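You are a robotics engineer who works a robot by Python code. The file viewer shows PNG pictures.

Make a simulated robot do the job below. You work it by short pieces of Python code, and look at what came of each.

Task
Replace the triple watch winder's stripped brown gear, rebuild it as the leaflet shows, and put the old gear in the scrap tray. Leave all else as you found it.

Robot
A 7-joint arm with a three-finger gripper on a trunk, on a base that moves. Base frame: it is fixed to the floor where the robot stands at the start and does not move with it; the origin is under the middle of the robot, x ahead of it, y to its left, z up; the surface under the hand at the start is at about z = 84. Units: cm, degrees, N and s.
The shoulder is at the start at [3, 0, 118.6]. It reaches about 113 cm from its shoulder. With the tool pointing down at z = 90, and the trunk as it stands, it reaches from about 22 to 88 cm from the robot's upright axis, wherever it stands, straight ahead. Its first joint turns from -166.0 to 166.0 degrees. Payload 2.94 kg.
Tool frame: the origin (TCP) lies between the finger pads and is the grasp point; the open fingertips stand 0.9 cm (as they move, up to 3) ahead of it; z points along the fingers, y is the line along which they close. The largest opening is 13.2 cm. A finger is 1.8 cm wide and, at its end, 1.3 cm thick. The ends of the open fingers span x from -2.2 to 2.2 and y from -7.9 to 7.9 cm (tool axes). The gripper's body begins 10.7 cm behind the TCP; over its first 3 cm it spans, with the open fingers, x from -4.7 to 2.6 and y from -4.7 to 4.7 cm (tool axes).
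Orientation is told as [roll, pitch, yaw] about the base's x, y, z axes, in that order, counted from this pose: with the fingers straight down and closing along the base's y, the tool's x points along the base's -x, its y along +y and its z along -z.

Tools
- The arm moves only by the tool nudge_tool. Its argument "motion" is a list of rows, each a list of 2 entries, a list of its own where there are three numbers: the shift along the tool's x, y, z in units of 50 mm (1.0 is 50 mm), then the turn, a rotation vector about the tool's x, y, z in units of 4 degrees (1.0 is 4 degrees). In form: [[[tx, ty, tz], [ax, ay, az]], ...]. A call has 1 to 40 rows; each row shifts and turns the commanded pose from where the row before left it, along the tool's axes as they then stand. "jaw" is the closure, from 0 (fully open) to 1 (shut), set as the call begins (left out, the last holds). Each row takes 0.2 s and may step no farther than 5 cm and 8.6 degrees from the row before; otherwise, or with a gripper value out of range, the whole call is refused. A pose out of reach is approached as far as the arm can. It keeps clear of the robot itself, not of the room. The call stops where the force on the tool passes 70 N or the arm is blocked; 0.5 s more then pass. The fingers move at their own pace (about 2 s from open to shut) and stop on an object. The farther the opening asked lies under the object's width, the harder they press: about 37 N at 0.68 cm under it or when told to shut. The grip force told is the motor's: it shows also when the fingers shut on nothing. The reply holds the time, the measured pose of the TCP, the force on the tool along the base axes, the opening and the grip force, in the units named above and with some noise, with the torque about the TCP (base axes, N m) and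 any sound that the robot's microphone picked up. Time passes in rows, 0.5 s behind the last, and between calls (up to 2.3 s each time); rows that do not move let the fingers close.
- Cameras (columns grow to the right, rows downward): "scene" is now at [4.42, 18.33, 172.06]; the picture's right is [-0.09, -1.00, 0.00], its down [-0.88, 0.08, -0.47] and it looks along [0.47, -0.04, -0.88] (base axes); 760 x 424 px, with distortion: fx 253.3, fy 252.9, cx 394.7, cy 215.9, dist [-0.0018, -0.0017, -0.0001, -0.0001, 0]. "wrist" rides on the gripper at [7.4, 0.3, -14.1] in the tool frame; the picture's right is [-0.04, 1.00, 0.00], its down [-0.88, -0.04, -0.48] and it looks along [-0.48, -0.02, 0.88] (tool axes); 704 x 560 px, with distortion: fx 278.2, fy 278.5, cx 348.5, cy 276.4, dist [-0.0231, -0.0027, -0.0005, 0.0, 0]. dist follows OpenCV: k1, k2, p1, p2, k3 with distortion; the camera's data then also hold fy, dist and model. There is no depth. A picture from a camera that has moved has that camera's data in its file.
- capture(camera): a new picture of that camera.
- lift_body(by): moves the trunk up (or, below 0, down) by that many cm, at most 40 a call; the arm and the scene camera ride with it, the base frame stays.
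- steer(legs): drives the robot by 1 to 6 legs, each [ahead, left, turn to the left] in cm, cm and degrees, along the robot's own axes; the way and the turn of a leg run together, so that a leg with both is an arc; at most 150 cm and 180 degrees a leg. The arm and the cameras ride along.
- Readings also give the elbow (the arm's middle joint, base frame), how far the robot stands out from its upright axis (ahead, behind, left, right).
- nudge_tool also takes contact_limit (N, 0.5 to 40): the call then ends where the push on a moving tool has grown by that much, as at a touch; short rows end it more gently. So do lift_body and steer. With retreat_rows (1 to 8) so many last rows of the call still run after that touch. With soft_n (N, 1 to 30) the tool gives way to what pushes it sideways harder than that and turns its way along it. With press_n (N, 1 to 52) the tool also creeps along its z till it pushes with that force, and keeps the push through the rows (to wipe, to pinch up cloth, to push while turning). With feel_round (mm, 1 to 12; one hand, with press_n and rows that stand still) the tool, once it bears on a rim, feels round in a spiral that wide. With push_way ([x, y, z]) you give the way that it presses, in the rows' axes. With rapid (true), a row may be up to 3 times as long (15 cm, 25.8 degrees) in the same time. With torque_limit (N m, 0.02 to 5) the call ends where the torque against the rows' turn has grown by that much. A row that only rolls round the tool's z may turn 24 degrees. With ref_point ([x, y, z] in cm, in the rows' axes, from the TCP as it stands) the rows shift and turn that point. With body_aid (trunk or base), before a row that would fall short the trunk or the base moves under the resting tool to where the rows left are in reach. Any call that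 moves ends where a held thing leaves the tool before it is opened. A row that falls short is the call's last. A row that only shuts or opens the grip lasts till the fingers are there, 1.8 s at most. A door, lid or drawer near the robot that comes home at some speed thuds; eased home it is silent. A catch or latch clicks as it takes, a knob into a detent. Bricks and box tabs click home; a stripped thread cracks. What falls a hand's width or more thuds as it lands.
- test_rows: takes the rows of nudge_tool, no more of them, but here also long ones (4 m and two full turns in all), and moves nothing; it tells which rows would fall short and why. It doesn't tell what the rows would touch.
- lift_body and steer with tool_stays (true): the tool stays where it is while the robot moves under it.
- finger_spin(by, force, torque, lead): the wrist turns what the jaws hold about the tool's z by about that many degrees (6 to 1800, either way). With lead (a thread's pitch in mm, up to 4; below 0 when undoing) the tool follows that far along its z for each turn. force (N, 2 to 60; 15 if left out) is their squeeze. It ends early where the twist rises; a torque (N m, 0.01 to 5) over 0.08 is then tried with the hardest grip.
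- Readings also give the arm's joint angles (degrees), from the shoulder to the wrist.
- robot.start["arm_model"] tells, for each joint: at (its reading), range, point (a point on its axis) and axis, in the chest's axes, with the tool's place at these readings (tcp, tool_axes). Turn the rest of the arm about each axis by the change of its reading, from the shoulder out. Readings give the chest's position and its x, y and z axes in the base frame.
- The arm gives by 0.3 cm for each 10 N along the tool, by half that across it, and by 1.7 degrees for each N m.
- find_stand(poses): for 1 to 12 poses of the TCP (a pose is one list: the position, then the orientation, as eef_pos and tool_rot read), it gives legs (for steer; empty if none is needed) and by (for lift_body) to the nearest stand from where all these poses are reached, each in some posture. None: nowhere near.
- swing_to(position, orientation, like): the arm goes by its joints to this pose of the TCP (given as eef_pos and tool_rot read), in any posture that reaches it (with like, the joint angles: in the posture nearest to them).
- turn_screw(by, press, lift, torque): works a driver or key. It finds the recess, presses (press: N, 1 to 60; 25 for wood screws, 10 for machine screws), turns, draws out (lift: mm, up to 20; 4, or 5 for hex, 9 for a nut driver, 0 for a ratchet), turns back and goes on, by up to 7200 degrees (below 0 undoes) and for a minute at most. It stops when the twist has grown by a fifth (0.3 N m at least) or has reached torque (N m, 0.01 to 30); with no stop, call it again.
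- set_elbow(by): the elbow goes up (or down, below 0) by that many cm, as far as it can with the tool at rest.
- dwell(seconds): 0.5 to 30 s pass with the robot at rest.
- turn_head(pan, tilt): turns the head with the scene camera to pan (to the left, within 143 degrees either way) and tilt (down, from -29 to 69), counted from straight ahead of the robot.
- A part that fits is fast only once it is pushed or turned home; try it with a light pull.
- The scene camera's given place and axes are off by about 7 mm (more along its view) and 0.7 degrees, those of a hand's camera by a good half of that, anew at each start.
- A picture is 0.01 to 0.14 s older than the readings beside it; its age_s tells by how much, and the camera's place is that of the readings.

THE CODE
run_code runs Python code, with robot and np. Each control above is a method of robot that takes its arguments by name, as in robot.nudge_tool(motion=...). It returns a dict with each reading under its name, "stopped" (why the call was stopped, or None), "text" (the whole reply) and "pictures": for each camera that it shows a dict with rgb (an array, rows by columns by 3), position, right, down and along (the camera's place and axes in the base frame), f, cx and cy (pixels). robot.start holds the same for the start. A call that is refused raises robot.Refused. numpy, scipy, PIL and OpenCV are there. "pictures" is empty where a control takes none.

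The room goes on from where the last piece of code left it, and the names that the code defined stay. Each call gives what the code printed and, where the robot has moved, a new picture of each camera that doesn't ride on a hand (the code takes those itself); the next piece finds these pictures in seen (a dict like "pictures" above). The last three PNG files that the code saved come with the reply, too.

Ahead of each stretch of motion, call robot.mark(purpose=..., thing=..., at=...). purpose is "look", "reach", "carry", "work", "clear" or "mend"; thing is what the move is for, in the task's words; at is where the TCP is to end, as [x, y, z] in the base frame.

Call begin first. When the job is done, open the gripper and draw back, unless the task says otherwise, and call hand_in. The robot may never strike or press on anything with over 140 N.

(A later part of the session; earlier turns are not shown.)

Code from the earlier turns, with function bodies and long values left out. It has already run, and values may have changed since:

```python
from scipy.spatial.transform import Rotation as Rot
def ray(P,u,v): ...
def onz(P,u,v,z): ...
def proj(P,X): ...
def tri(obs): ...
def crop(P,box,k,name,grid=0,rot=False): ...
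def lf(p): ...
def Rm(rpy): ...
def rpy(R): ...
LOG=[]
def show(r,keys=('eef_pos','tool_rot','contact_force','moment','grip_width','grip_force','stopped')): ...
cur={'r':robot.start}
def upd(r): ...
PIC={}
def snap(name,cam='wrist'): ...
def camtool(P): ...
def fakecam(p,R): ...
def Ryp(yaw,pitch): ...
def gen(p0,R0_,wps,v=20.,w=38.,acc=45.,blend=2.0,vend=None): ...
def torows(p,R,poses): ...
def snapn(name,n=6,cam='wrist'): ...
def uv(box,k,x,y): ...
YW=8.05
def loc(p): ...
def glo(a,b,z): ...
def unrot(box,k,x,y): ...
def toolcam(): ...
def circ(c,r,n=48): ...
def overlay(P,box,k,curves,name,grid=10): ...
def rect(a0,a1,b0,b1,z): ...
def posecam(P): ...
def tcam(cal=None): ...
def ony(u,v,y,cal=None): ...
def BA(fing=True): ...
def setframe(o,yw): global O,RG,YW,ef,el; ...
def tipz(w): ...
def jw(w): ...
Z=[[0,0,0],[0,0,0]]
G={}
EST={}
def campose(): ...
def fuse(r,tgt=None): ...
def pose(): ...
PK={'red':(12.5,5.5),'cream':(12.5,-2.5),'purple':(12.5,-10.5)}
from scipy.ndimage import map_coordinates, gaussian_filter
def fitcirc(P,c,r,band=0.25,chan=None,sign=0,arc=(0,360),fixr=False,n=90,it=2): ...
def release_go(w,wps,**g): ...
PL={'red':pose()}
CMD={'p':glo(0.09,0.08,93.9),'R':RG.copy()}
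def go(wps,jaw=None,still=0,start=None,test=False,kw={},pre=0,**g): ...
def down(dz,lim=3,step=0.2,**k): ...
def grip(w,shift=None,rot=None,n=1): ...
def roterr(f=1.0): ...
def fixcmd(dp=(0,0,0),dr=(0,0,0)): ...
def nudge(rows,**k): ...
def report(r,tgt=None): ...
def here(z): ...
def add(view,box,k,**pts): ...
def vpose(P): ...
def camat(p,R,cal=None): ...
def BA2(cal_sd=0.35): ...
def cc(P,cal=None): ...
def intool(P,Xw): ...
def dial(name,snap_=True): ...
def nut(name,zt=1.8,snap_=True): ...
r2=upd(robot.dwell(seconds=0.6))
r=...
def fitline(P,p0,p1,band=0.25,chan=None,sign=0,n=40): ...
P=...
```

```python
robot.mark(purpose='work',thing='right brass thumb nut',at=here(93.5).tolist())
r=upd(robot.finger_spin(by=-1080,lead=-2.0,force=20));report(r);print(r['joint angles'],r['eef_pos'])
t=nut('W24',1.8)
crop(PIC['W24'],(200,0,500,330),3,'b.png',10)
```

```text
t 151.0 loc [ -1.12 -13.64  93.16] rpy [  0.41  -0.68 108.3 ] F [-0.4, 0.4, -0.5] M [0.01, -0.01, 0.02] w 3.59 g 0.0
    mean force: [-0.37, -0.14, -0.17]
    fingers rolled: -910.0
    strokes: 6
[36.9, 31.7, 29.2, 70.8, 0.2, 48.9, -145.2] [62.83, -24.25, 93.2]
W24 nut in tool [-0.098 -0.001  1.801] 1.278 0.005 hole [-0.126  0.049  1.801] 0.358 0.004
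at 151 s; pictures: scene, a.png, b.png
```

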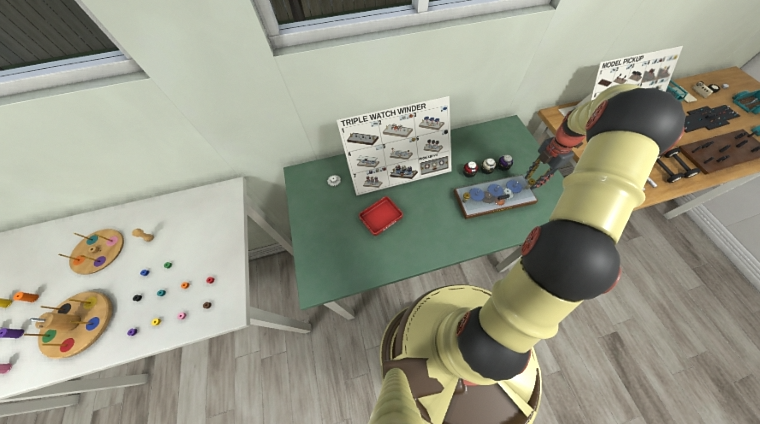

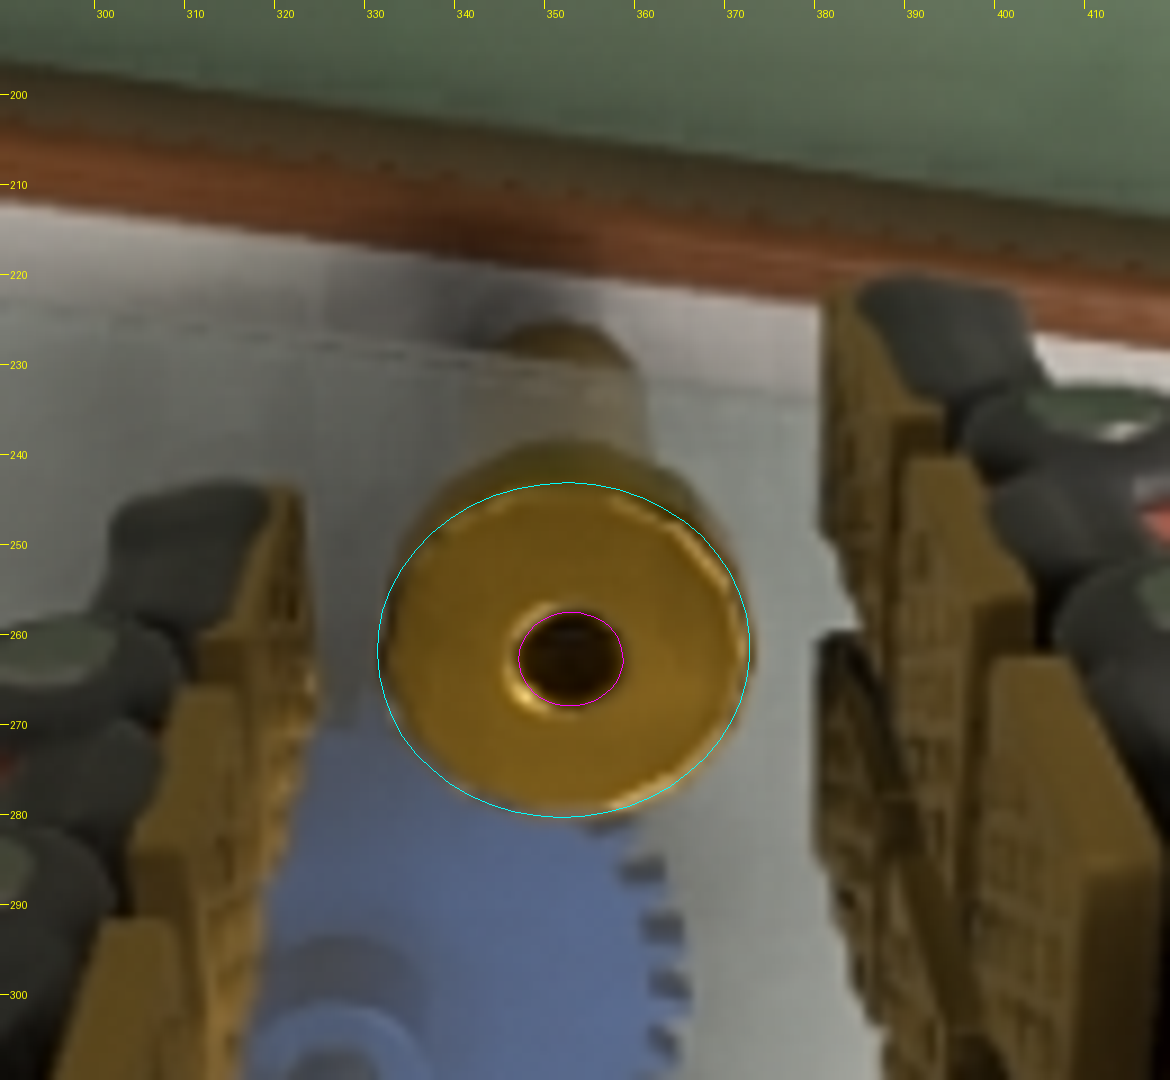

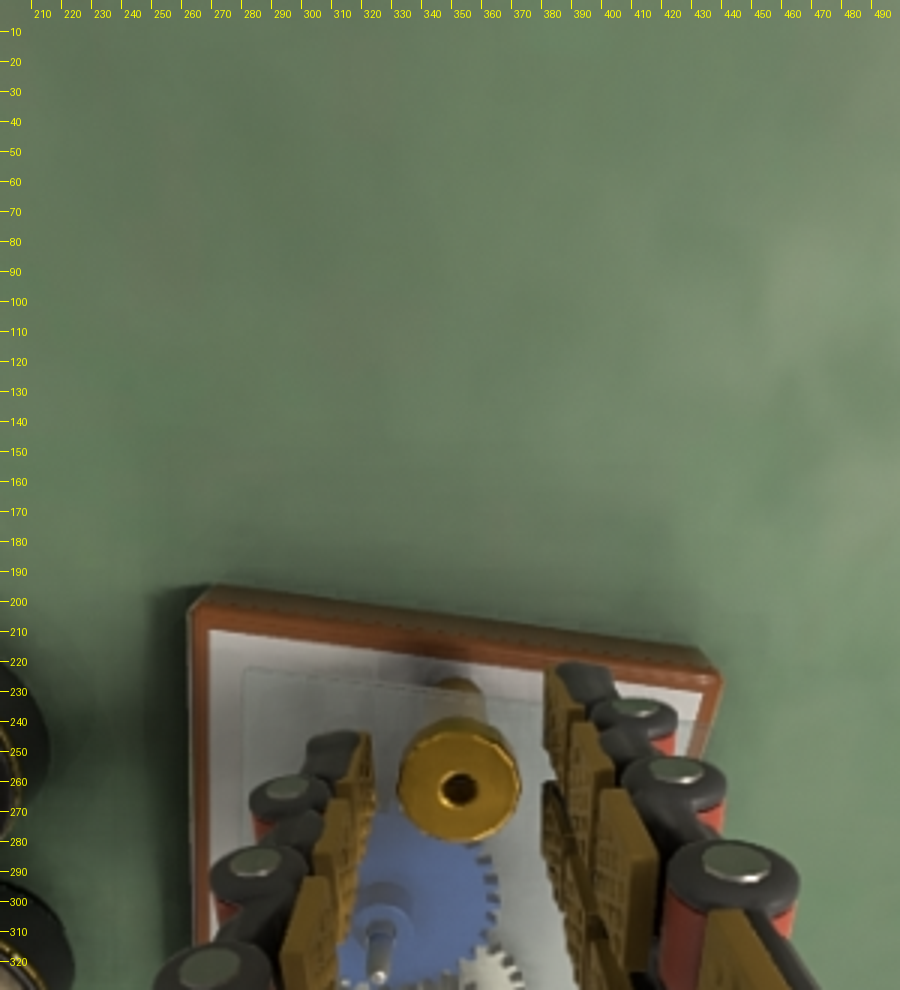

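```python
print(LOG[-1])
def nutpos(k,side=-1,z=91.0):
    P=cc(k);o=[]
    for a0,a1 in((-7,-5.8),(3.3,4.5)):
        e,s,_,_=fitline(P,glo(a0,side*14.6,86.75),glo(a1,side*14.6,86.75),band=.45,chan=(-0.5,0.5,1),sign=-side);o.append(np.median(e))
    c2,rad2,e2=fitcirc(P,glo(-1.28,side*13.45,z),0.36,band=.25,it=4,sign=1)
    eb=np.mean(o)+side*14.6
    print(k,'edge',np.round(np.array(o)+side*14.6,3),'hole',loc(c2).round(3),'d',round(abs(loc(c2)[1]-eb),3),'r',round(rad2,3),'cam',loc(P['position']).round(2))
for k in('W16','W17','W23','W24'): nutpos(k)
crop(PIC['W24'],(320,215,390,290),14,'b.png',10)
```

```text
clock: 151.0
eef_pos: [62.83, -24.25, 93.2]
tool_rot: [0.5, -0.7, 108.3]
contact_force: [-0.4, 0.4, -0.5]
mean force: [-0.37, -0.14, -0.17]
moment: [0.01, -0.01, 0.02]
grip_width: 3.59
grip_force: 0.0
joint angles: [36.9, 31.7, 29.2, 70.8, 0.2, 48.9, -145.2]
elbow: [35.55, -4.19, 144.62]
trunk travel left (down, up): [-24.9, 29.1]
robot x, y, heading: [5.52, 15.64, -0.0]
stands out: [63.7, 28.9, 27.0, 49.8]
chest position: [6.32, 15.57, 118.38]
chest axes: [[1.0, 0.002, -0.0048], [-0.002, 1.0, 0.0023], [0.0048, -0.0023, 1.0]]
head pan, tilt: [-5.4, 61.7]
fingers rolled: -910.0
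strokes: 6
W16 edge [-14.647 -14.623] hole [ -1.303 -13.437  91.   ] d 1.198 r 0.36 cam [ -1.43  -5.97 110.18]
W17 edge [-14.567 -14.743] hole [ -1.223 -13.386  91.   ] d 1.269 r 0.352 cam [ -1.28  -6.   106.44]
W23 edge [-14.736 -14.71 ] hole [ -1.35  -13.423  91.   ] d 1.3 r 0.363 cam [ -1.35 -21.01 106.38]
W24 edge [-14.739 -14.718] hole [ -1.244 -13.322  91.   ] d 1.406 r 0.367 cam [  0.24 -21.09 106.73]
at 151 s; pictures: b.png
```

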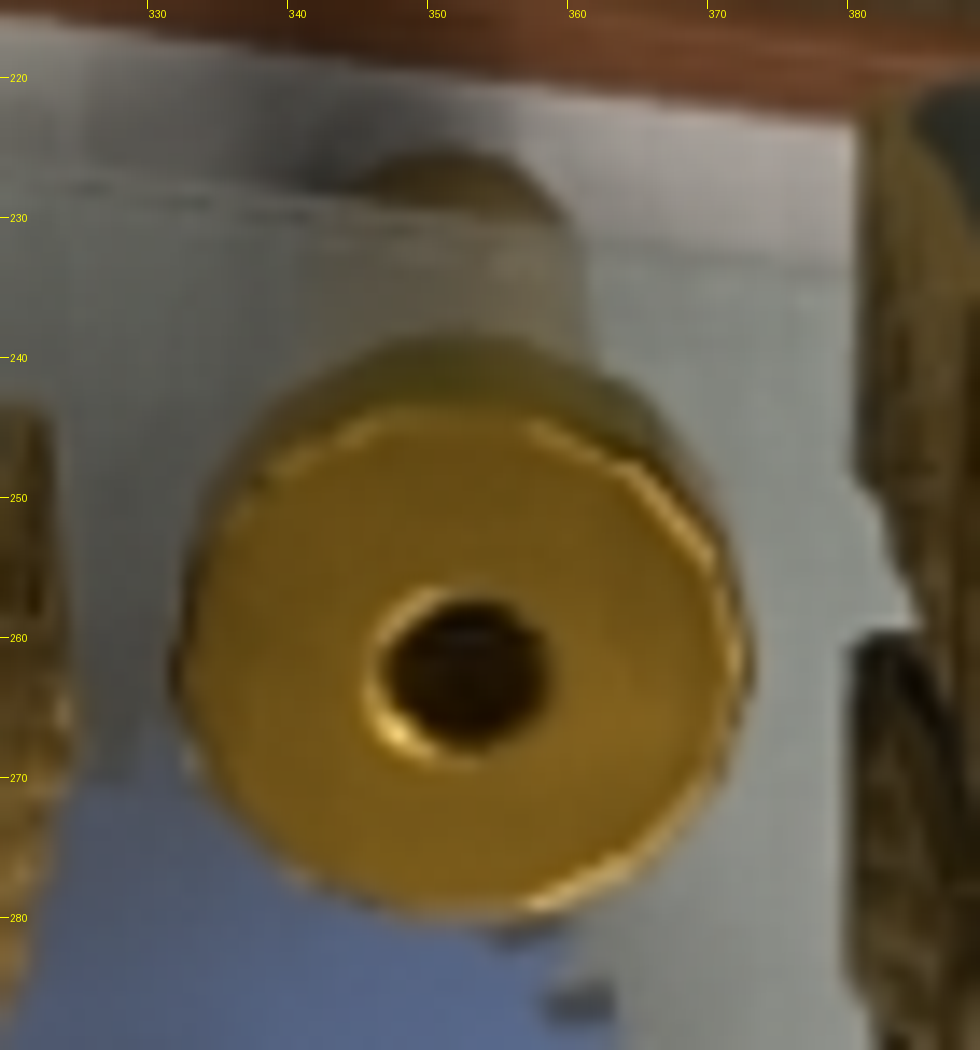

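```python
def rollrows(deg,dz=0,mx=23.5):
    n=int(np.ceil(abs(deg)/mx))+1
    w=np.ones(n);w[0]=w[-1]=0.5;w/=w.sum()
    return [[[0,0,-dz*x/5],[0,0,deg*x/4]] for x in w]
def j7(): return cur['r']['joint angles'][6]
def yawof(R): return rpy(R)[2]
CMD['p'],CMD['R']=pose()
# first row: centre and set upright, then roll back
tp=glo(-1.25,-13.48,93.12);tR=Ryp(yawof(CMD['R']),0)
rows=torows(CMD['p'],CMD['R'],[(tp,tR)])+rollrows(158-j7())
print(robot.test_rows(motion=rows)['text'])
r=nudge(rows);print(r['joint angles'])
t=nut('W25',1.8)
```

```text
every row is in reach
t 154.5 loc [ -1.27 -13.45  93.2 ] rpy [ -0.12   0.04 165.13] F [0.4, 0.6, 0.8] M [0.02, 0.02, -0.04] w 3.59 g 0.1
      meas-cmd [-0.02  0.03  0.08] [ 0.1  -0.07  0.04]
[36.8, 31.1, 29.3, 71.9, 0.2, 47.5, 158.0]
W25 nut in tool [0.024 0.061 1.8  ] 1.291 0.007 hole [-0.031  0.125  1.8  ] 0.368 0.01
at 155 s; pictures: scene, a.png
```

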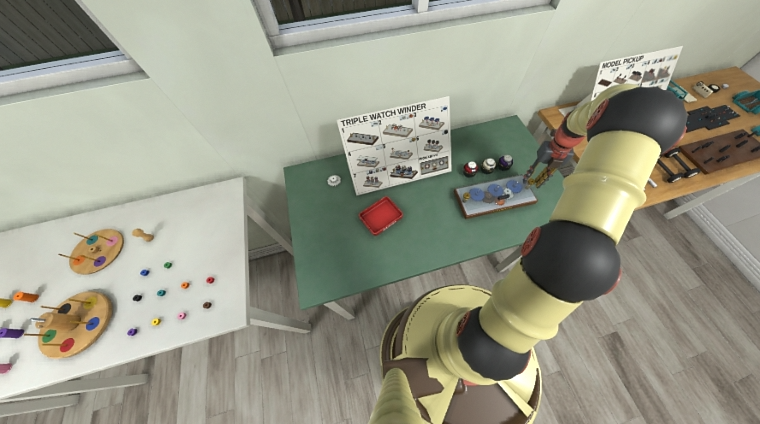

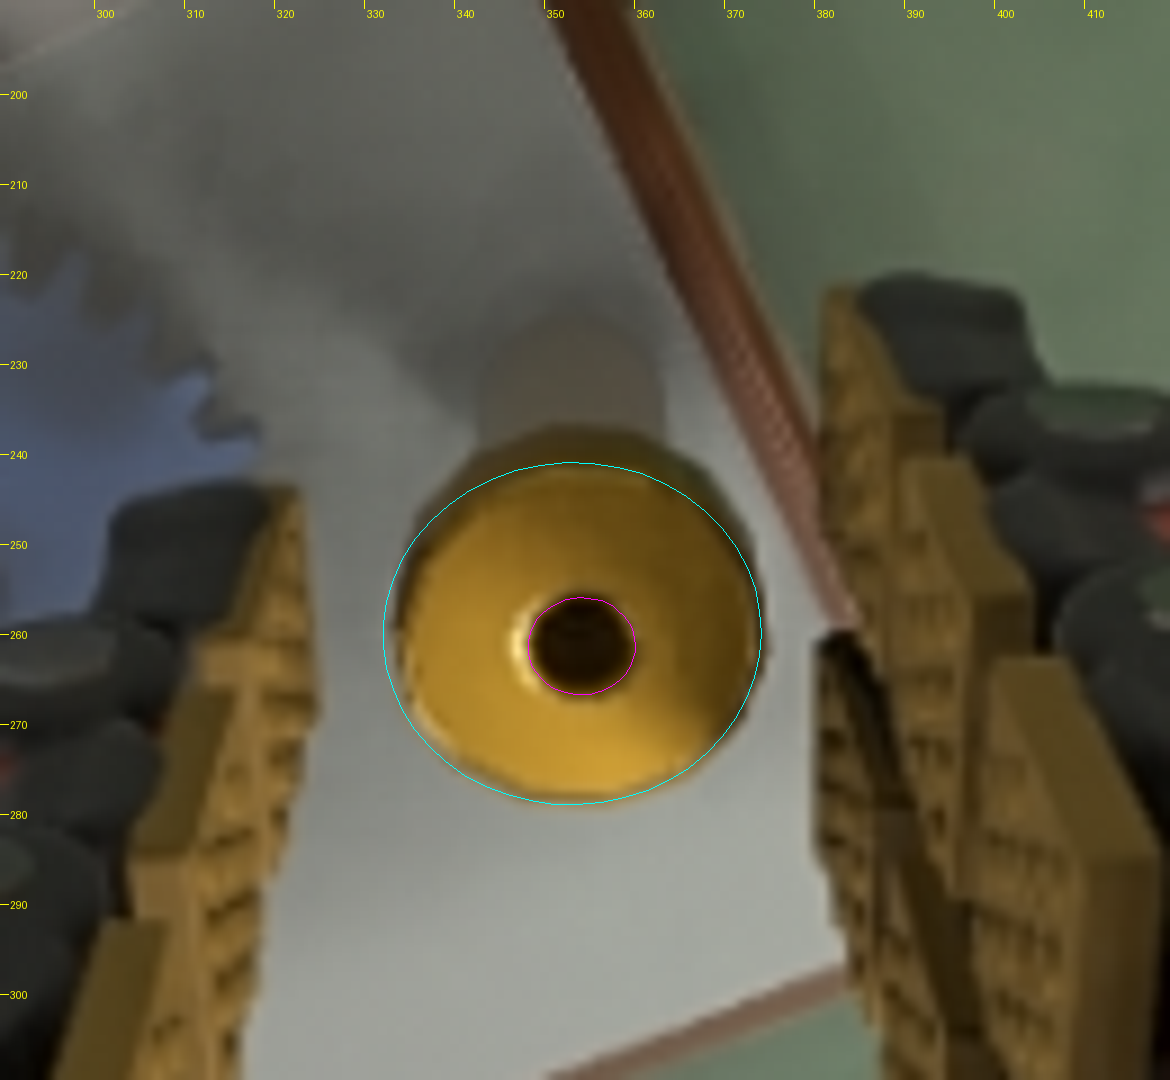

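```python
TURN={'R':1270}
rows=[Z]+rollrows(-316,0.09)
r=nudge(rows,jaw=jw(1.95));TURN['R']+=316;print(r['joint angles'])
t=nut('W26',1.8);nutpos('W26')
r=down(-0.3,lim=3.5,step=0.1)
t=nut('W27',1.8);nutpos('W27')
```

```text
t 159.0 loc [ -1.34 -13.54  93.25] rpy [ -0.21   0.11 121.09] F [1.9, -1.4, -0.8] M [-0.01, -0.07, -0.01] w 2.39 g 20.9
      meas-cmd [-0.09 -0.06  0.04] [ 0.01 -0.24 -0.01]
[36.9, 30.9, 29.2, 72.3, 0.3, 47.1, -158.1]
W26 nut in tool [-0.058  0.02   1.8  ] 1.321 0.006 hole [-0.037  0.085  1.8  ] 0.353 0.006
W26 edge [-14.81  -14.793] hole [ -1.51  -13.344  91.   ] d 1.458 r 0.363 cam [  1.43 -20.4  106.93]
t 160.1 loc [ -1.35 -13.35  93.45] rpy [ -0.16   0.02 121.01] F [-0.1, -1.0, -0.9] M [0.01, -0.04, 0.01] w 2.39 g 20.8
      meas-cmd [-0.1   0.13 -0.06] [ 0.06 -0.15 -0.09]
W27 nut in tool [-0.053  0.026  1.8  ] 1.315 0.005 hole [-0.056  0.08   1.8  ] 0.341 0.012
W27 edge [-14.629 -14.619] hole [ -1.531 -13.023  91.   ] d 1.601 r 0.327 cam [  1.43 -20.23 107.12]
at 160 s; pictures: scene, a.png
```

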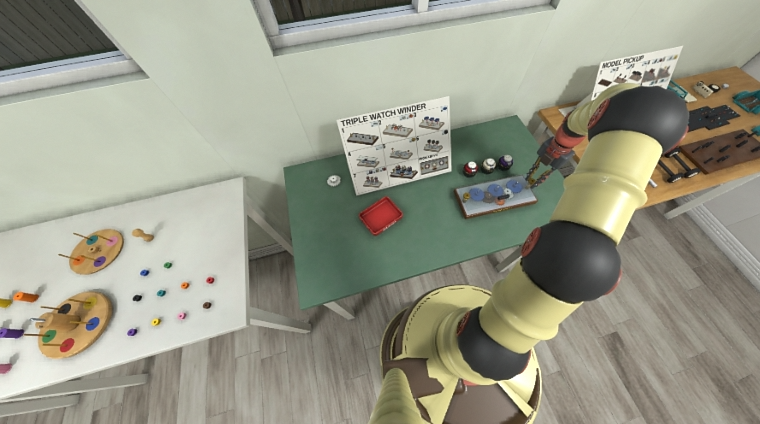

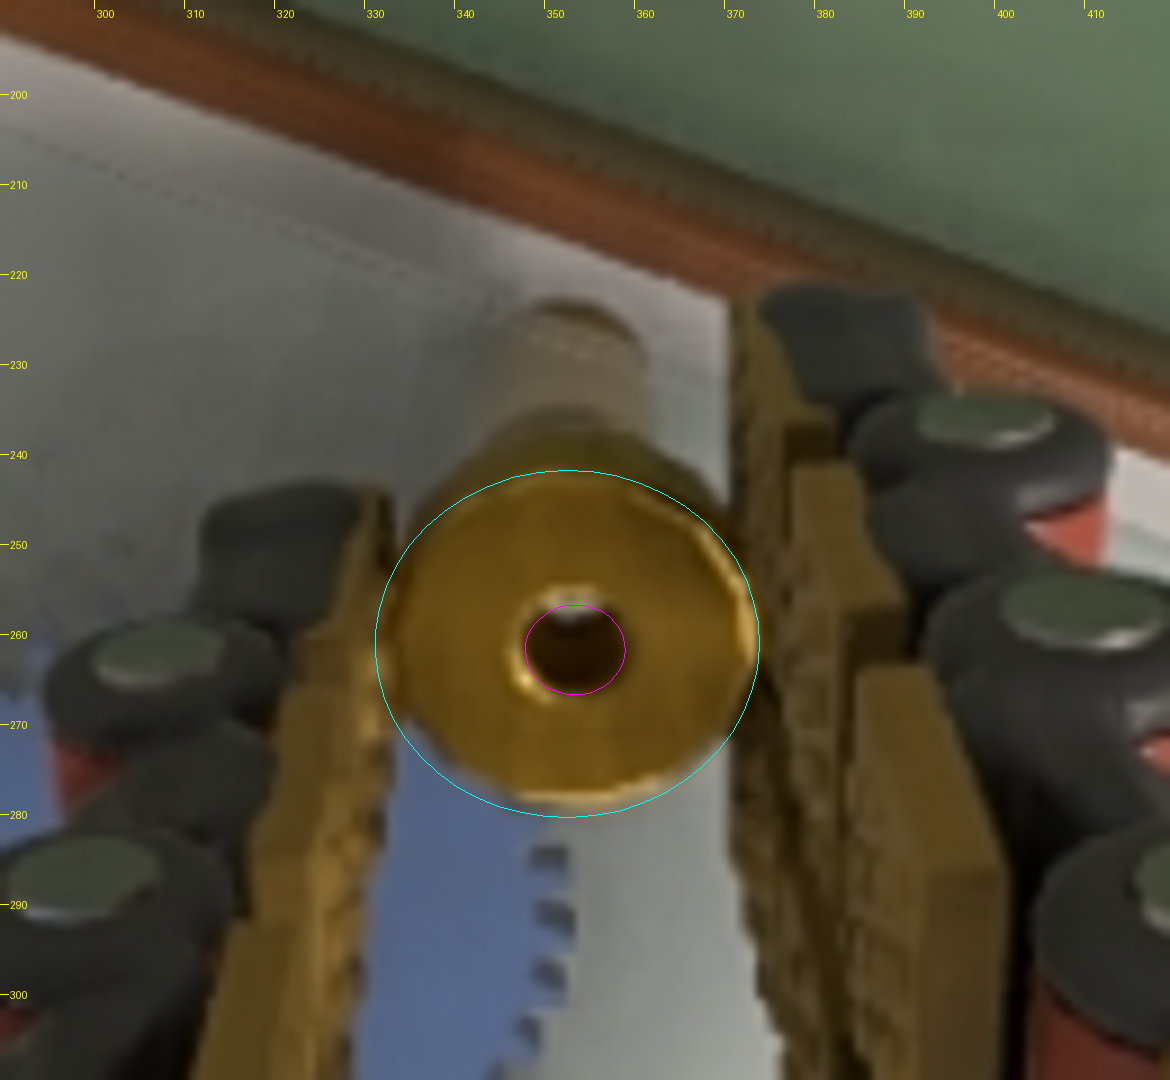

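```python
G['nutR_free']=(93.25,1586)
PK['nutR']=(-1.3,-20.8)
robot.mark(purpose='carry',thing='right brass thumb nut',at=glo(*PK['nutR'],87.05).tolist())
r=down(-1.0,lim=4,step=0.4)
assert r['stopped'] is None
RN=Ryp(YW+90,0)
r=go([(here(95.2),CMD['R']),(glo(*PK['nutR'],95),RN),(glo(*PK['nutR'],87.7),RN)],v=14,blend=1.5)
r=down(1.0,lim=2.5,step=0.15)
PL['nutR']=(CMD['p'].copy(),CMD['R'].copy())
t=nut('W28',1.8)
```

```text
t 161.1 loc [ -1.38 -13.42  94.6 ] rpy [ -0.16   0.03 120.92] F [0.7, -0.6, -0.1] M [0.02, 0.0, -0.02] w 2.39 g 21.3
      meas-cmd [-0.13  0.06  0.09] [ 0.06 -0.15 -0.17]
t 163.2 loc [ -1.32 -20.86  87.6 ] rpy [-0.02  0.25 98.39] F [0.2, 0.1, -0.1] M [0.0, -0.01, -0.01] w 2.39 g 21.8
      meas-cmd [-0.02 -0.06 -0.1 ] [-0.25 -0.05  0.19]
t 165.0 loc [ -1.24 -20.77  87.19] rpy [-0.    0.22 98.42] F [0.7, -1.2, 1.1] M [0.02, 0.01, 0.0] w 2.39 g 21.0
    stopped in row 7: the force on the tool changed by as much as was asked; the commanded pose now lies on the row's line, as far along as the tool got
      meas-cmd [0.06 0.03 0.  ] [-0.22 -0.04  0.22]
W28 nut in tool [0.072 0.043 1.8  ] 1.207 0.007 hole [-0.031  0.082  1.8  ] 0.349 0.006
at 165 s; pictures: scene, a.png
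```

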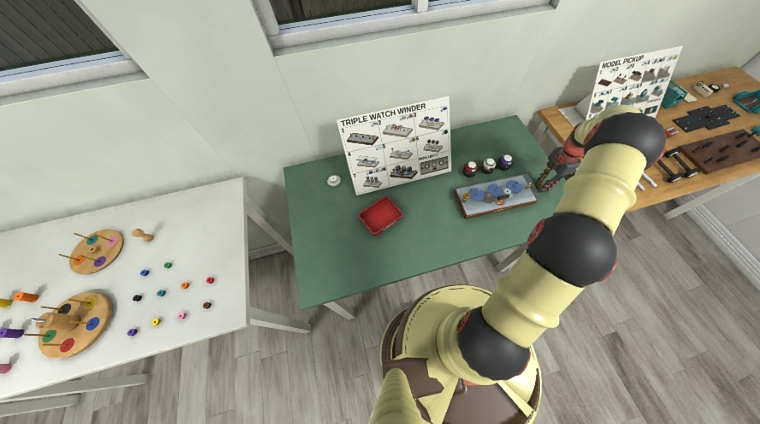

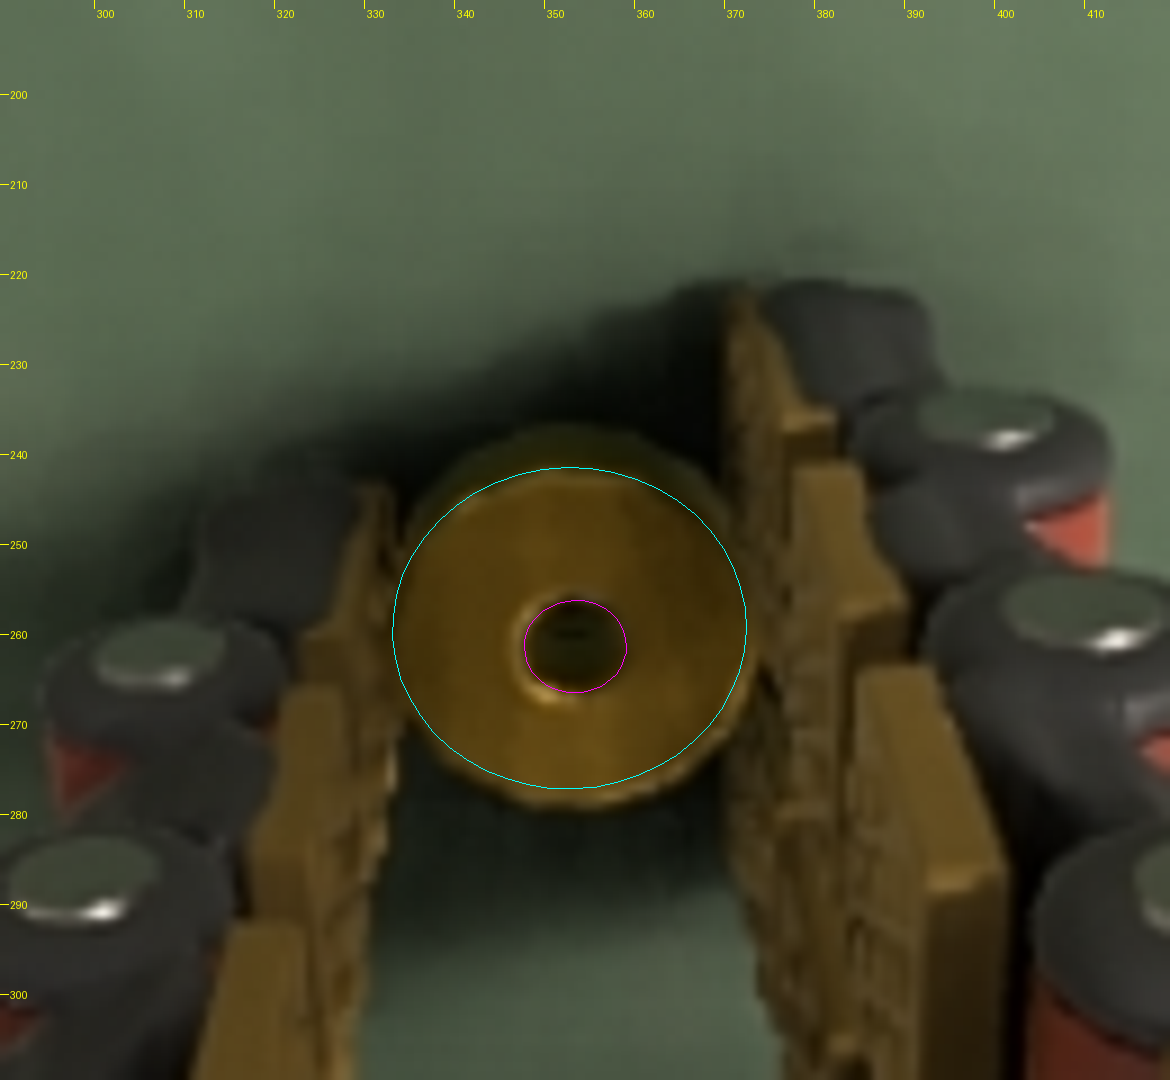

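```python
def genroll(pts,roll,v=18,acc=35,blend=2.0,f0=0.0,f1=1.0,mx=23):
    """path through pts with a pure roll (deg about tool z) spread over the part f0..f1 of the rows"""
    p,R=CMD['p'],CMD['R']
    while True:
        ps=[q for q,_ in gen(p,R,[(x,R) for x in pts],v=v,acc=acc,blend=blend)];n=len(ps)
        i0,i1=int(round(f0*n)),max(int(round(f1*n)),int(round(f0*n))+1);w=np.zeros(n);w[i0:i1]=1
        if i1-i0>3: w[i0]=w[i1-1]=0.5
        w/=w.sum()
        if abs(roll)*w.max()<=mx: break
        v*=0.93
    rows=[]
    for q,x in zip(ps,w):
        rows.append([(R.T@(q-p)/5).tolist(),[0,0,float(roll*x/4)]]);p=q;R=R@Rot.from_euler('z',roll*x,degrees=True).as_matrix()
    return rows
robot.mark(purpose='clear',thing='right brass thumb nut',at=here(92).tolist())
r=grip(4.2,[0,0,-0.04])
tgt=glo(-1.30,13.40,93.05)
robot.mark(purpose='reach',thing='left brass thumb nut',at=tgt.tolist())
rows=genroll([here(97),glo(-1.3,13.4,97.5),tgt],269,f0=0.15,f1=0.9)+[Z]
print(len(rows),robot.test_rows(motion=rows)['text'])
r=nudge(rows);print(r['joint angles'])
t=nut('W29',EST['p'][2]-91.0);nutpos('W29',1)
```

```text
t 166.2 loc [ -1.27 -20.85  87.1 ] rpy [ 0.09  0.2  98.34] F [-0.5, 1.7, -0.1] M [0.03, -0.05, 0.0] w 4.24 g 0.1
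      meas-cmd [ 0.03 -0.05 -0.13] [-0.21  0.05  0.14]
19 every row is in reach
Traceback (most recent call last):
  File "code44", line 22, in <module>
    r=nudge(rows);print(r['joint angles'])
  File "code27", line 6, in nudge
    r=upd(robot.nudge_tool(motion=rows,**k));tr=[(p,R)]
          ~~~~~~~~~~~~~~~~^^^^^^^^^^^^^^^^^
Refused: row 4 steps farther than a row can; nothing moved
at 166 s; pictures: scene
```

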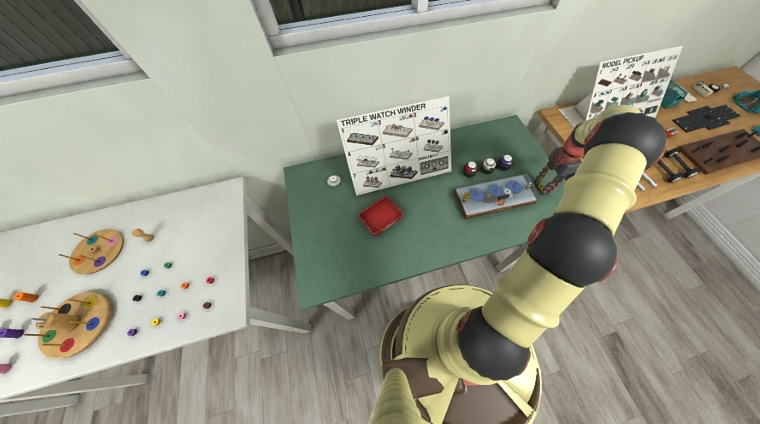

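```python
rows=genroll([here(97),glo(-1.3,13.4,97.5),tgt],269,f0=0.08,f1=1.0,mx=8.5)+[Z]
print(len(rows));assert len(rows)<=40
r=nudge(rows);print(r['joint angles'])
t=nut('W29',EST['p'][2]-91.0);nutpos('W29',1)
```

```text
37
t 173.7 loc [-1.36 13.64 92.94] rpy [   0.22    0.04 -171.08] F [0.4, 0.5, 1.0] M [-0.04, -0.01, 0.04] w 4.24 g 0.0
      meas-cmd [-0.06  0.24 -0.11] [-0.21 -0.08 -0.28]
[14.9, 11.4, 38.4, 95.6, -0.3, 34.2, 156.5]
W29 nut in tool [-0.09  0.33  1.94] 1.256 0.005 hole [-0.122  0.365  1.94 ] 0.398 0.011
W29 edge [14.481 14.49 ] hole [-1.479 13.264 91.   ] d 1.221 r 0.396 cam [  6.05  13.72 106.6 ]
at 174 s; pictures: scene, a.png
```

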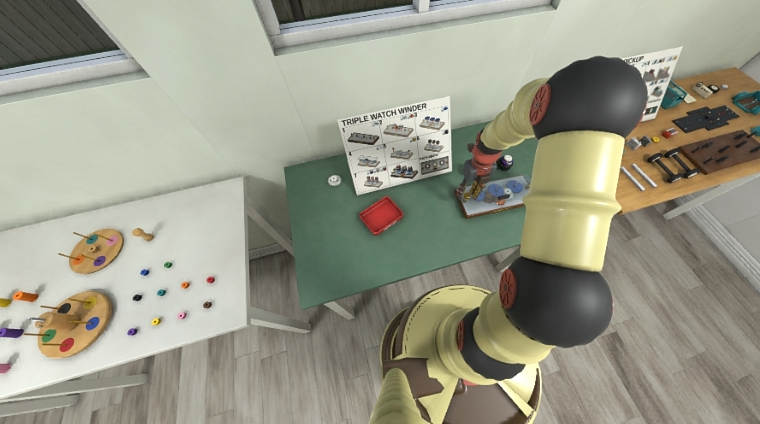

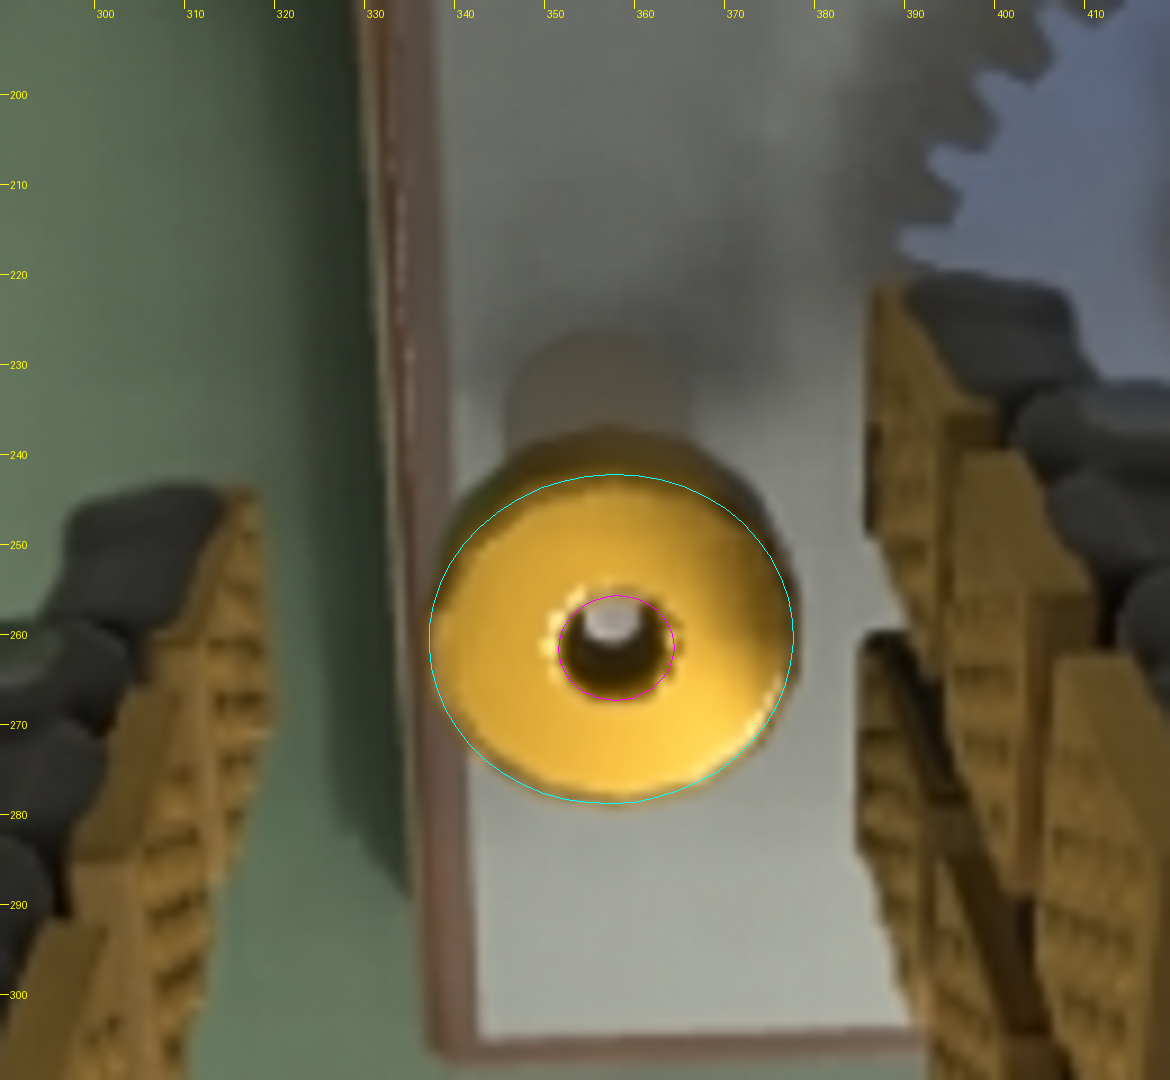

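```python
robot.mark(purpose='work',thing='left brass thumb nut',at=here(93.2).tolist())
rows=[[[-0.06/5,0.18/5,0.13/5],[0,0,0]],Z,Z,Z,Z]+[[[0,0,0],[0,0,-1.5/4]]]*2
r=nudge(rows,jaw=jw(1.75))
t=nut('W30',1.85)
```

```text
t 175.4 loc [-1.43 13.31 92.65] rpy [   0.23   -0.03 -168.22] F [-0.3, 0.3, 0.0] M [-0.01, 0.0, -0.08] w 2.43 g 28.7
      meas-cmd [-0.08  0.1  -0.27] [-0.23 -0.01 -0.42]
W30 nut in tool [ 0.077 -0.144  1.849] 1.516 0.012 hole [ 0.081 -0.019  1.85 ] 0.293 0.019
at 175 s; pictures: scene, a.png
```

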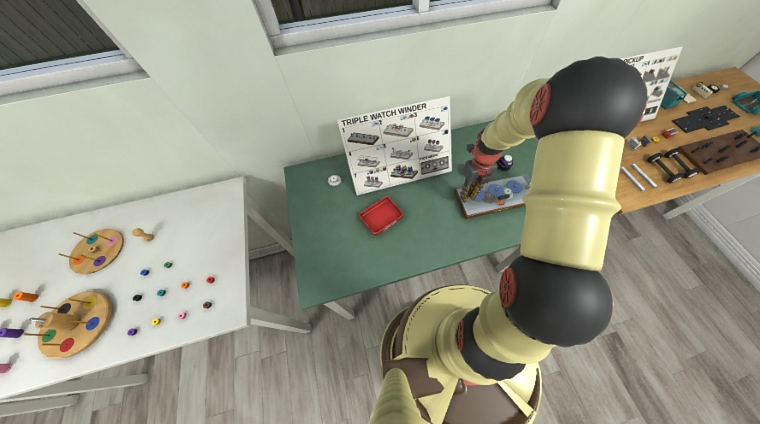

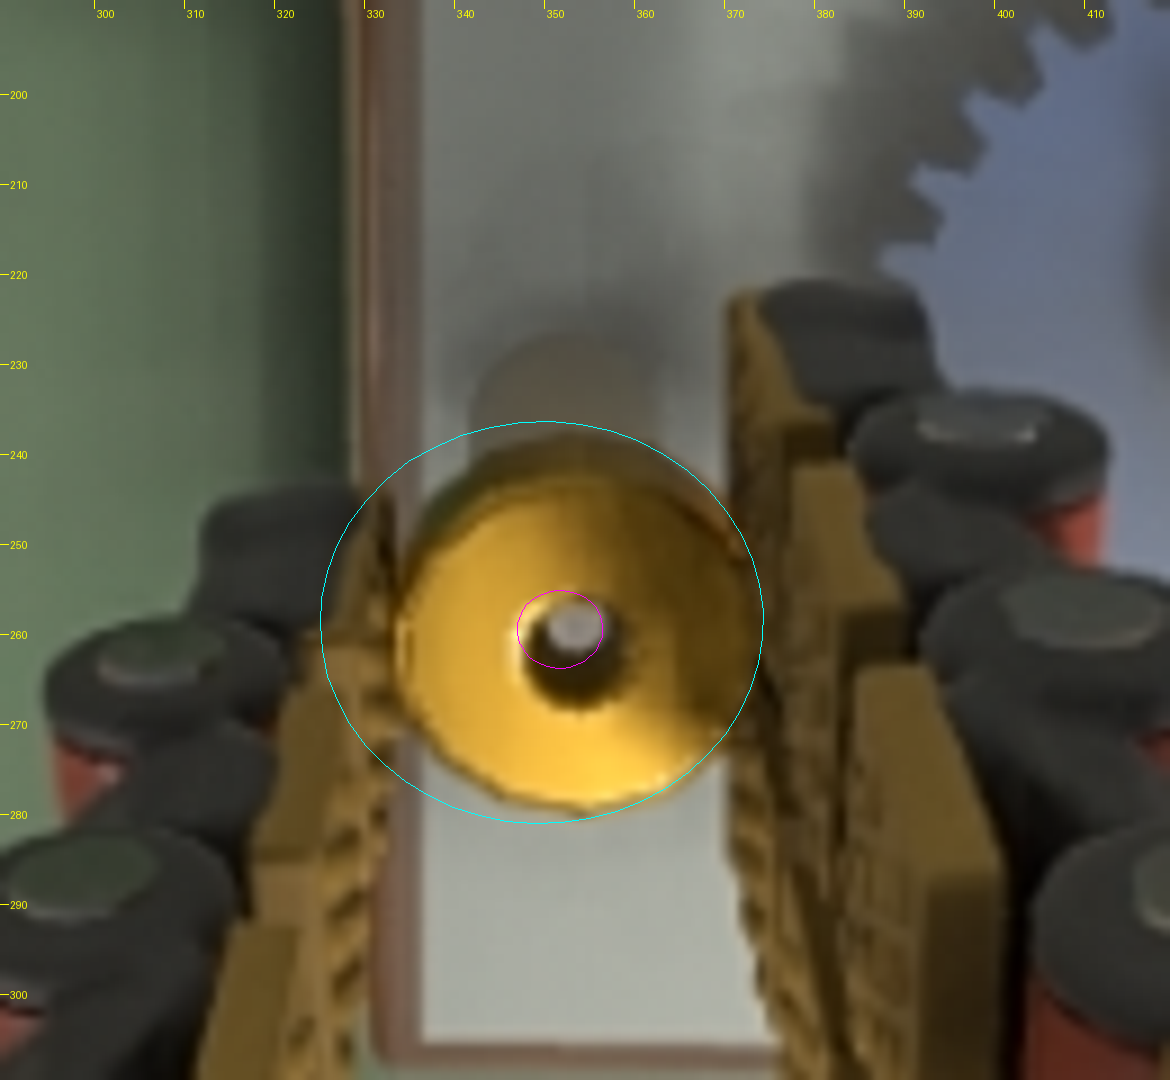

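```python
fixcmd((0,0,-0.12))
r=nudge(rollrows(-158-j7(),0.09),torque_limit=0.7);TURN['L']=315
assert r['stopped'] is None
for i in range(4):
    r=nudge([Z]+rollrows(316),jaw=jw(3.5));assert r['stopped'] is None
    r=nudge([Z]+rollrows(-316,0.09),jaw=jw(1.95));TURN['L']+=316
    assert r['stopped'] is None and abs(r['grip_width']-2.42)<0.15 and np.linalg.norm(r['contact_force'])<9
    P=snapn('W31_%d'%i,3);nutpos('W31_%d'%i,1,91.1+0.09*i)
r=down(-0.5,lim=3.5,step=0.12)
t=nut('W32',1.8);print(r['joint angles'])
```

```text
t 178.8 loc [-1.49 13.37 92.78] rpy [ -0.23   0.13 143.69] F [1.2, -2.8, -2.7] M [-0.04, -0.02, -0.01] w 2.43 g 28.5
      meas-cmd [-0.13  0.15 -0.11] [ 0.11 -0.24 -0.01]
t 183.9 loc [-1.39 13.24 92.83] rpy [   0.26    0.23 -172.52] F [0.2, 0.4, -0.2] M [-0.02, -0.02, 0.0] w 3.5 g 0.2
      meas-cmd [-0.04  0.02 -0.06] [-0.22 -0.27 -0.23]
t 188.3 loc [-1.51 13.3  92.96] rpy [  0.12   0.05 143.61] F [1.4, -0.2, -4.2] M [-0.03, -0.09, 0.0] w 2.45 g 20.8
      meas-cmd [-0.15  0.08 -0.02] [-0.13  0.03 -0.09]
W31_0 edge [14.897 14.546] hole [-1.711 13.352 91.1  ] d 1.37 r 0.363 cam [  3.74   8.07 106.62]
t 193.0 loc [-1.4  13.29 93.11] rpy [   0.13   -0.08 -172.72] F [-0.2, 0.7, 0.0] M [0.01, -0.01, 0.03] w 3.57 g 0.0
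      meas-cmd [-0.05  0.07  0.13] [-0.14  0.07 -0.42]
t 197.3 loc [-1.42 13.27 93.16] rpy [  0.11   0.21 144.02] F [2.3, -2.2, -3.5] M [-0.03, -0.06, -0.02] w 2.43 g 20.3
      meas-cmd [-0.06  0.05  0.09] [-0.21 -0.11  0.32]
W31_1 edge [14.864 14.555] hole [-1.644 13.34  91.19 ] d 1.37 r 0.37 cam [  3.84   8.1  106.85]
t 201.8 loc [-1.38 13.36 93.2 ] rpy [   0.19   -0.09 -172.45] F [0.6, 0.7, -0.1] M [-0.03, -0.02, 0.0] w 3.56 g 0.2
      meas-cmd [-0.02  0.14  0.13] [-0.2   0.06 -0.15]
t 206.3 loc [-1.46 13.2  93.34] rpy [ -0.05   0.29 143.67] F [0.9, 0.8, -1.7] M [0.0, 0.03, -0.03] w 2.44 g 20.8
      meas-cmd [-0.11 -0.02  0.18] [-0.13 -0.26 -0.03]
W31_2 edge [14.882 14.419] hole [-1.632 13.241 91.28 ] d 1.41 r 0.362 cam [  3.72   7.99 107.03]
t 210.6 loc [-1.45 13.32 93.39] rpy [  -0.1     0.04 -172.46] F [-0.7, -0.3, 0.0] M [-0.04, 0.01, -0.03] w 3.49 g 0.1
      meas-cmd [-0.09  0.1   0.23] [ 0.11 -0.03 -0.16]
t 214.9 loc [-1.48 13.33 93.43] rpy [ -0.07   0.57 143.55] F [3.0, -0.1, 0.2] M [0.0, -0.05, 0.02] w 2.42 g 21.1
      meas-cmd [-0.12  0.11  0.18] [-0.29 -0.5  -0.15]
W31_3 edge [14.624 14.582] hole [-1.667 13.403 91.37 ] d 1.201 r 0.362 cam [  3.65   8.15 107.17]
t 216.0 loc [-1.4  13.33 93.65] rpy [  0.29   0.24 143.73] F [0.6, -0.6, 1.1] M [-0.01, -0.04, 0.02] w 2.42 g 20.3
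    stopped in row 3: the force on the tool changed by as much as was asked; the commanded pose now lies on the row's line, as far along as the tool got
      meas-cmd [-0.04  0.12  0.  ] [-0.37 -0.02  0.03]
W32 nut in tool [-0.082  0.039  1.8  ] 1.294 0.005 hole [-0.089  0.089  1.8  ] 0.356 0.007
[15.1, 11.3, 37.3, 96.2, -0.5, 34.9, -158.4]
at 216 s; pictures: scene, a.png
```

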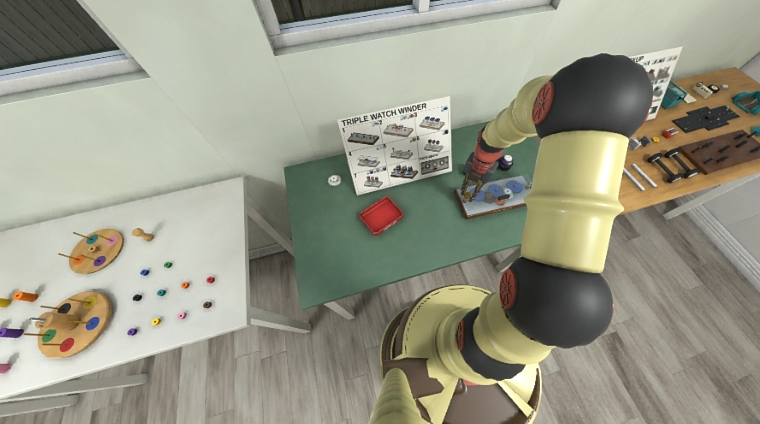

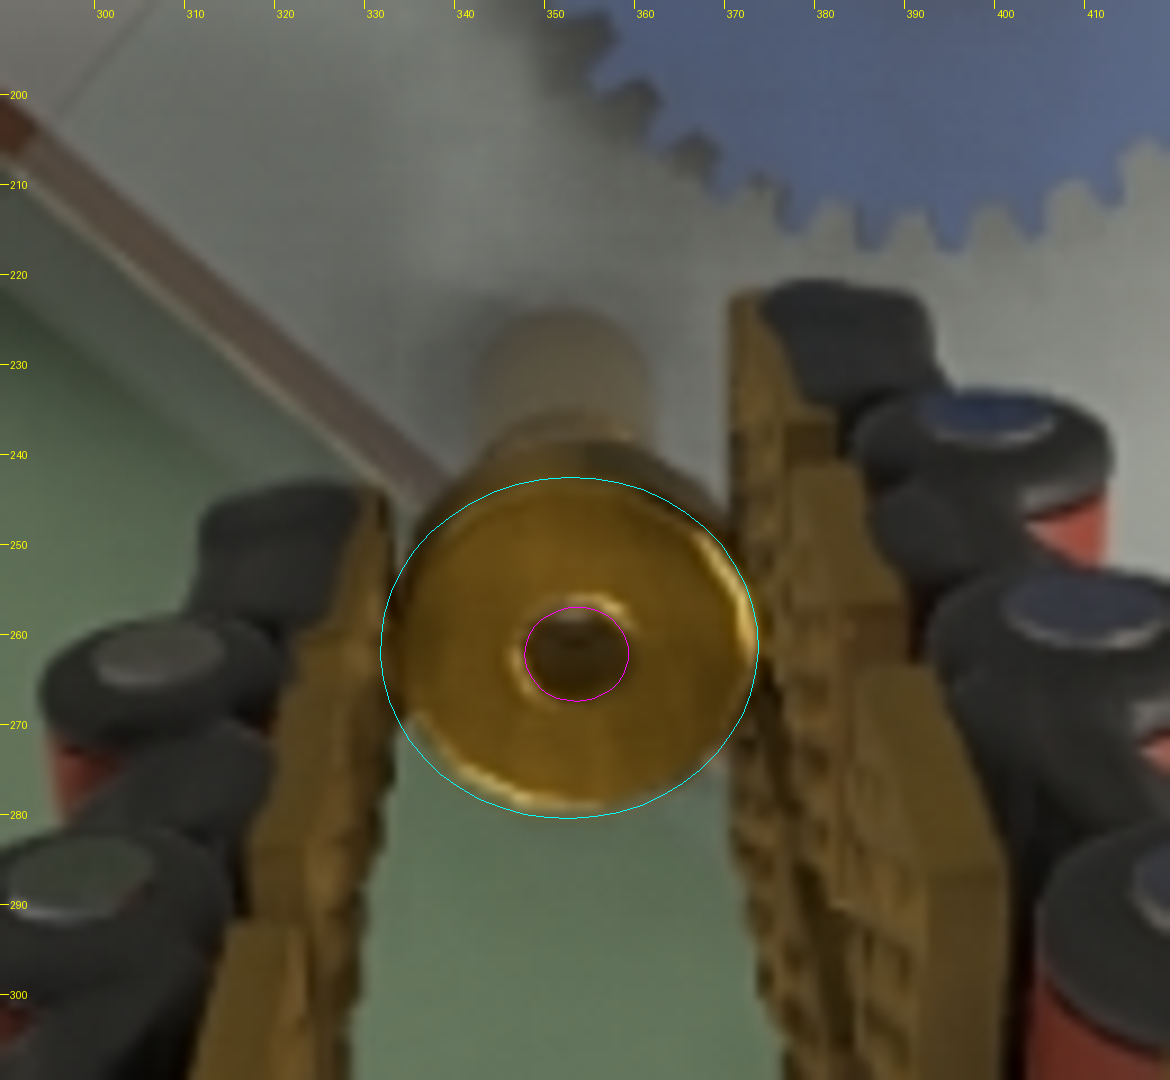

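```python
PK['nutL']=(-2.0,20.5)
robot.mark(purpose='carry',thing='left brass thumb nut',at=glo(*PK['nutL'],87.1).tolist())
r=down(-0.9,lim=5,step=0.4)
assert r['stopped'] is None
fixcmd((-0.05,0.08,0),(-0.15,-0.1,0))
r=go([(here(95.2),CMD['R']),(glo(*PK['nutL'],95),RN),(glo(*PK['nutL'],87.7),RN)],v=14,blend=1.5)
r=down(1.0,lim=2.5,step=0.15)
PL['nutL']=(CMD['p'].copy(),CMD['R'].copy())
t=nut('W33',1.8)
crop(PIC['W33'],(100,0,600,330),3,'b.png',10)
```

```text
t 217.6 loc [-1.44 13.38 94.45] rpy [  0.3    0.22 143.73] F [0.0, -0.5, -0.4] M [0.0, -0.01, 0.0] w 2.42 g 20.5
      meas-cmd [-0.08  0.16 -0.09] [-0.37 -0.    0.03]
t 220.1 loc [-2.05 20.43 87.64] rpy [-0.05 -0.04 98.02] F [0.3, 0.3, -0.4] M [-0.01, -0.01, 0.02] w 2.42 g 20.3
      meas-cmd [-0.05 -0.07 -0.06] [ 0.05 -0.05 -0.18]
t 221.5 loc [-1.95 20.33 87.25] rpy [-0.01 -0.09 98.04] F [0.8, -0.8, -0.5] M [0.03, 0.02, 0.01] w 2.42 g 21.1
    stopped in row 4: the force on the tool changed by as much as was asked; the commanded pose now lies on the row's line, as far along as the tool got
      meas-cmd [ 0.05 -0.17  0.  ] [ 0.1   0.   -0.16]
W33 nut in tool [0.039 0.063 1.8  ] 1.18 0.008 hole [-0.081  0.094  1.8  ] 0.345 0.006
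at 222 s; pictures: scene, a.png, b.png
```

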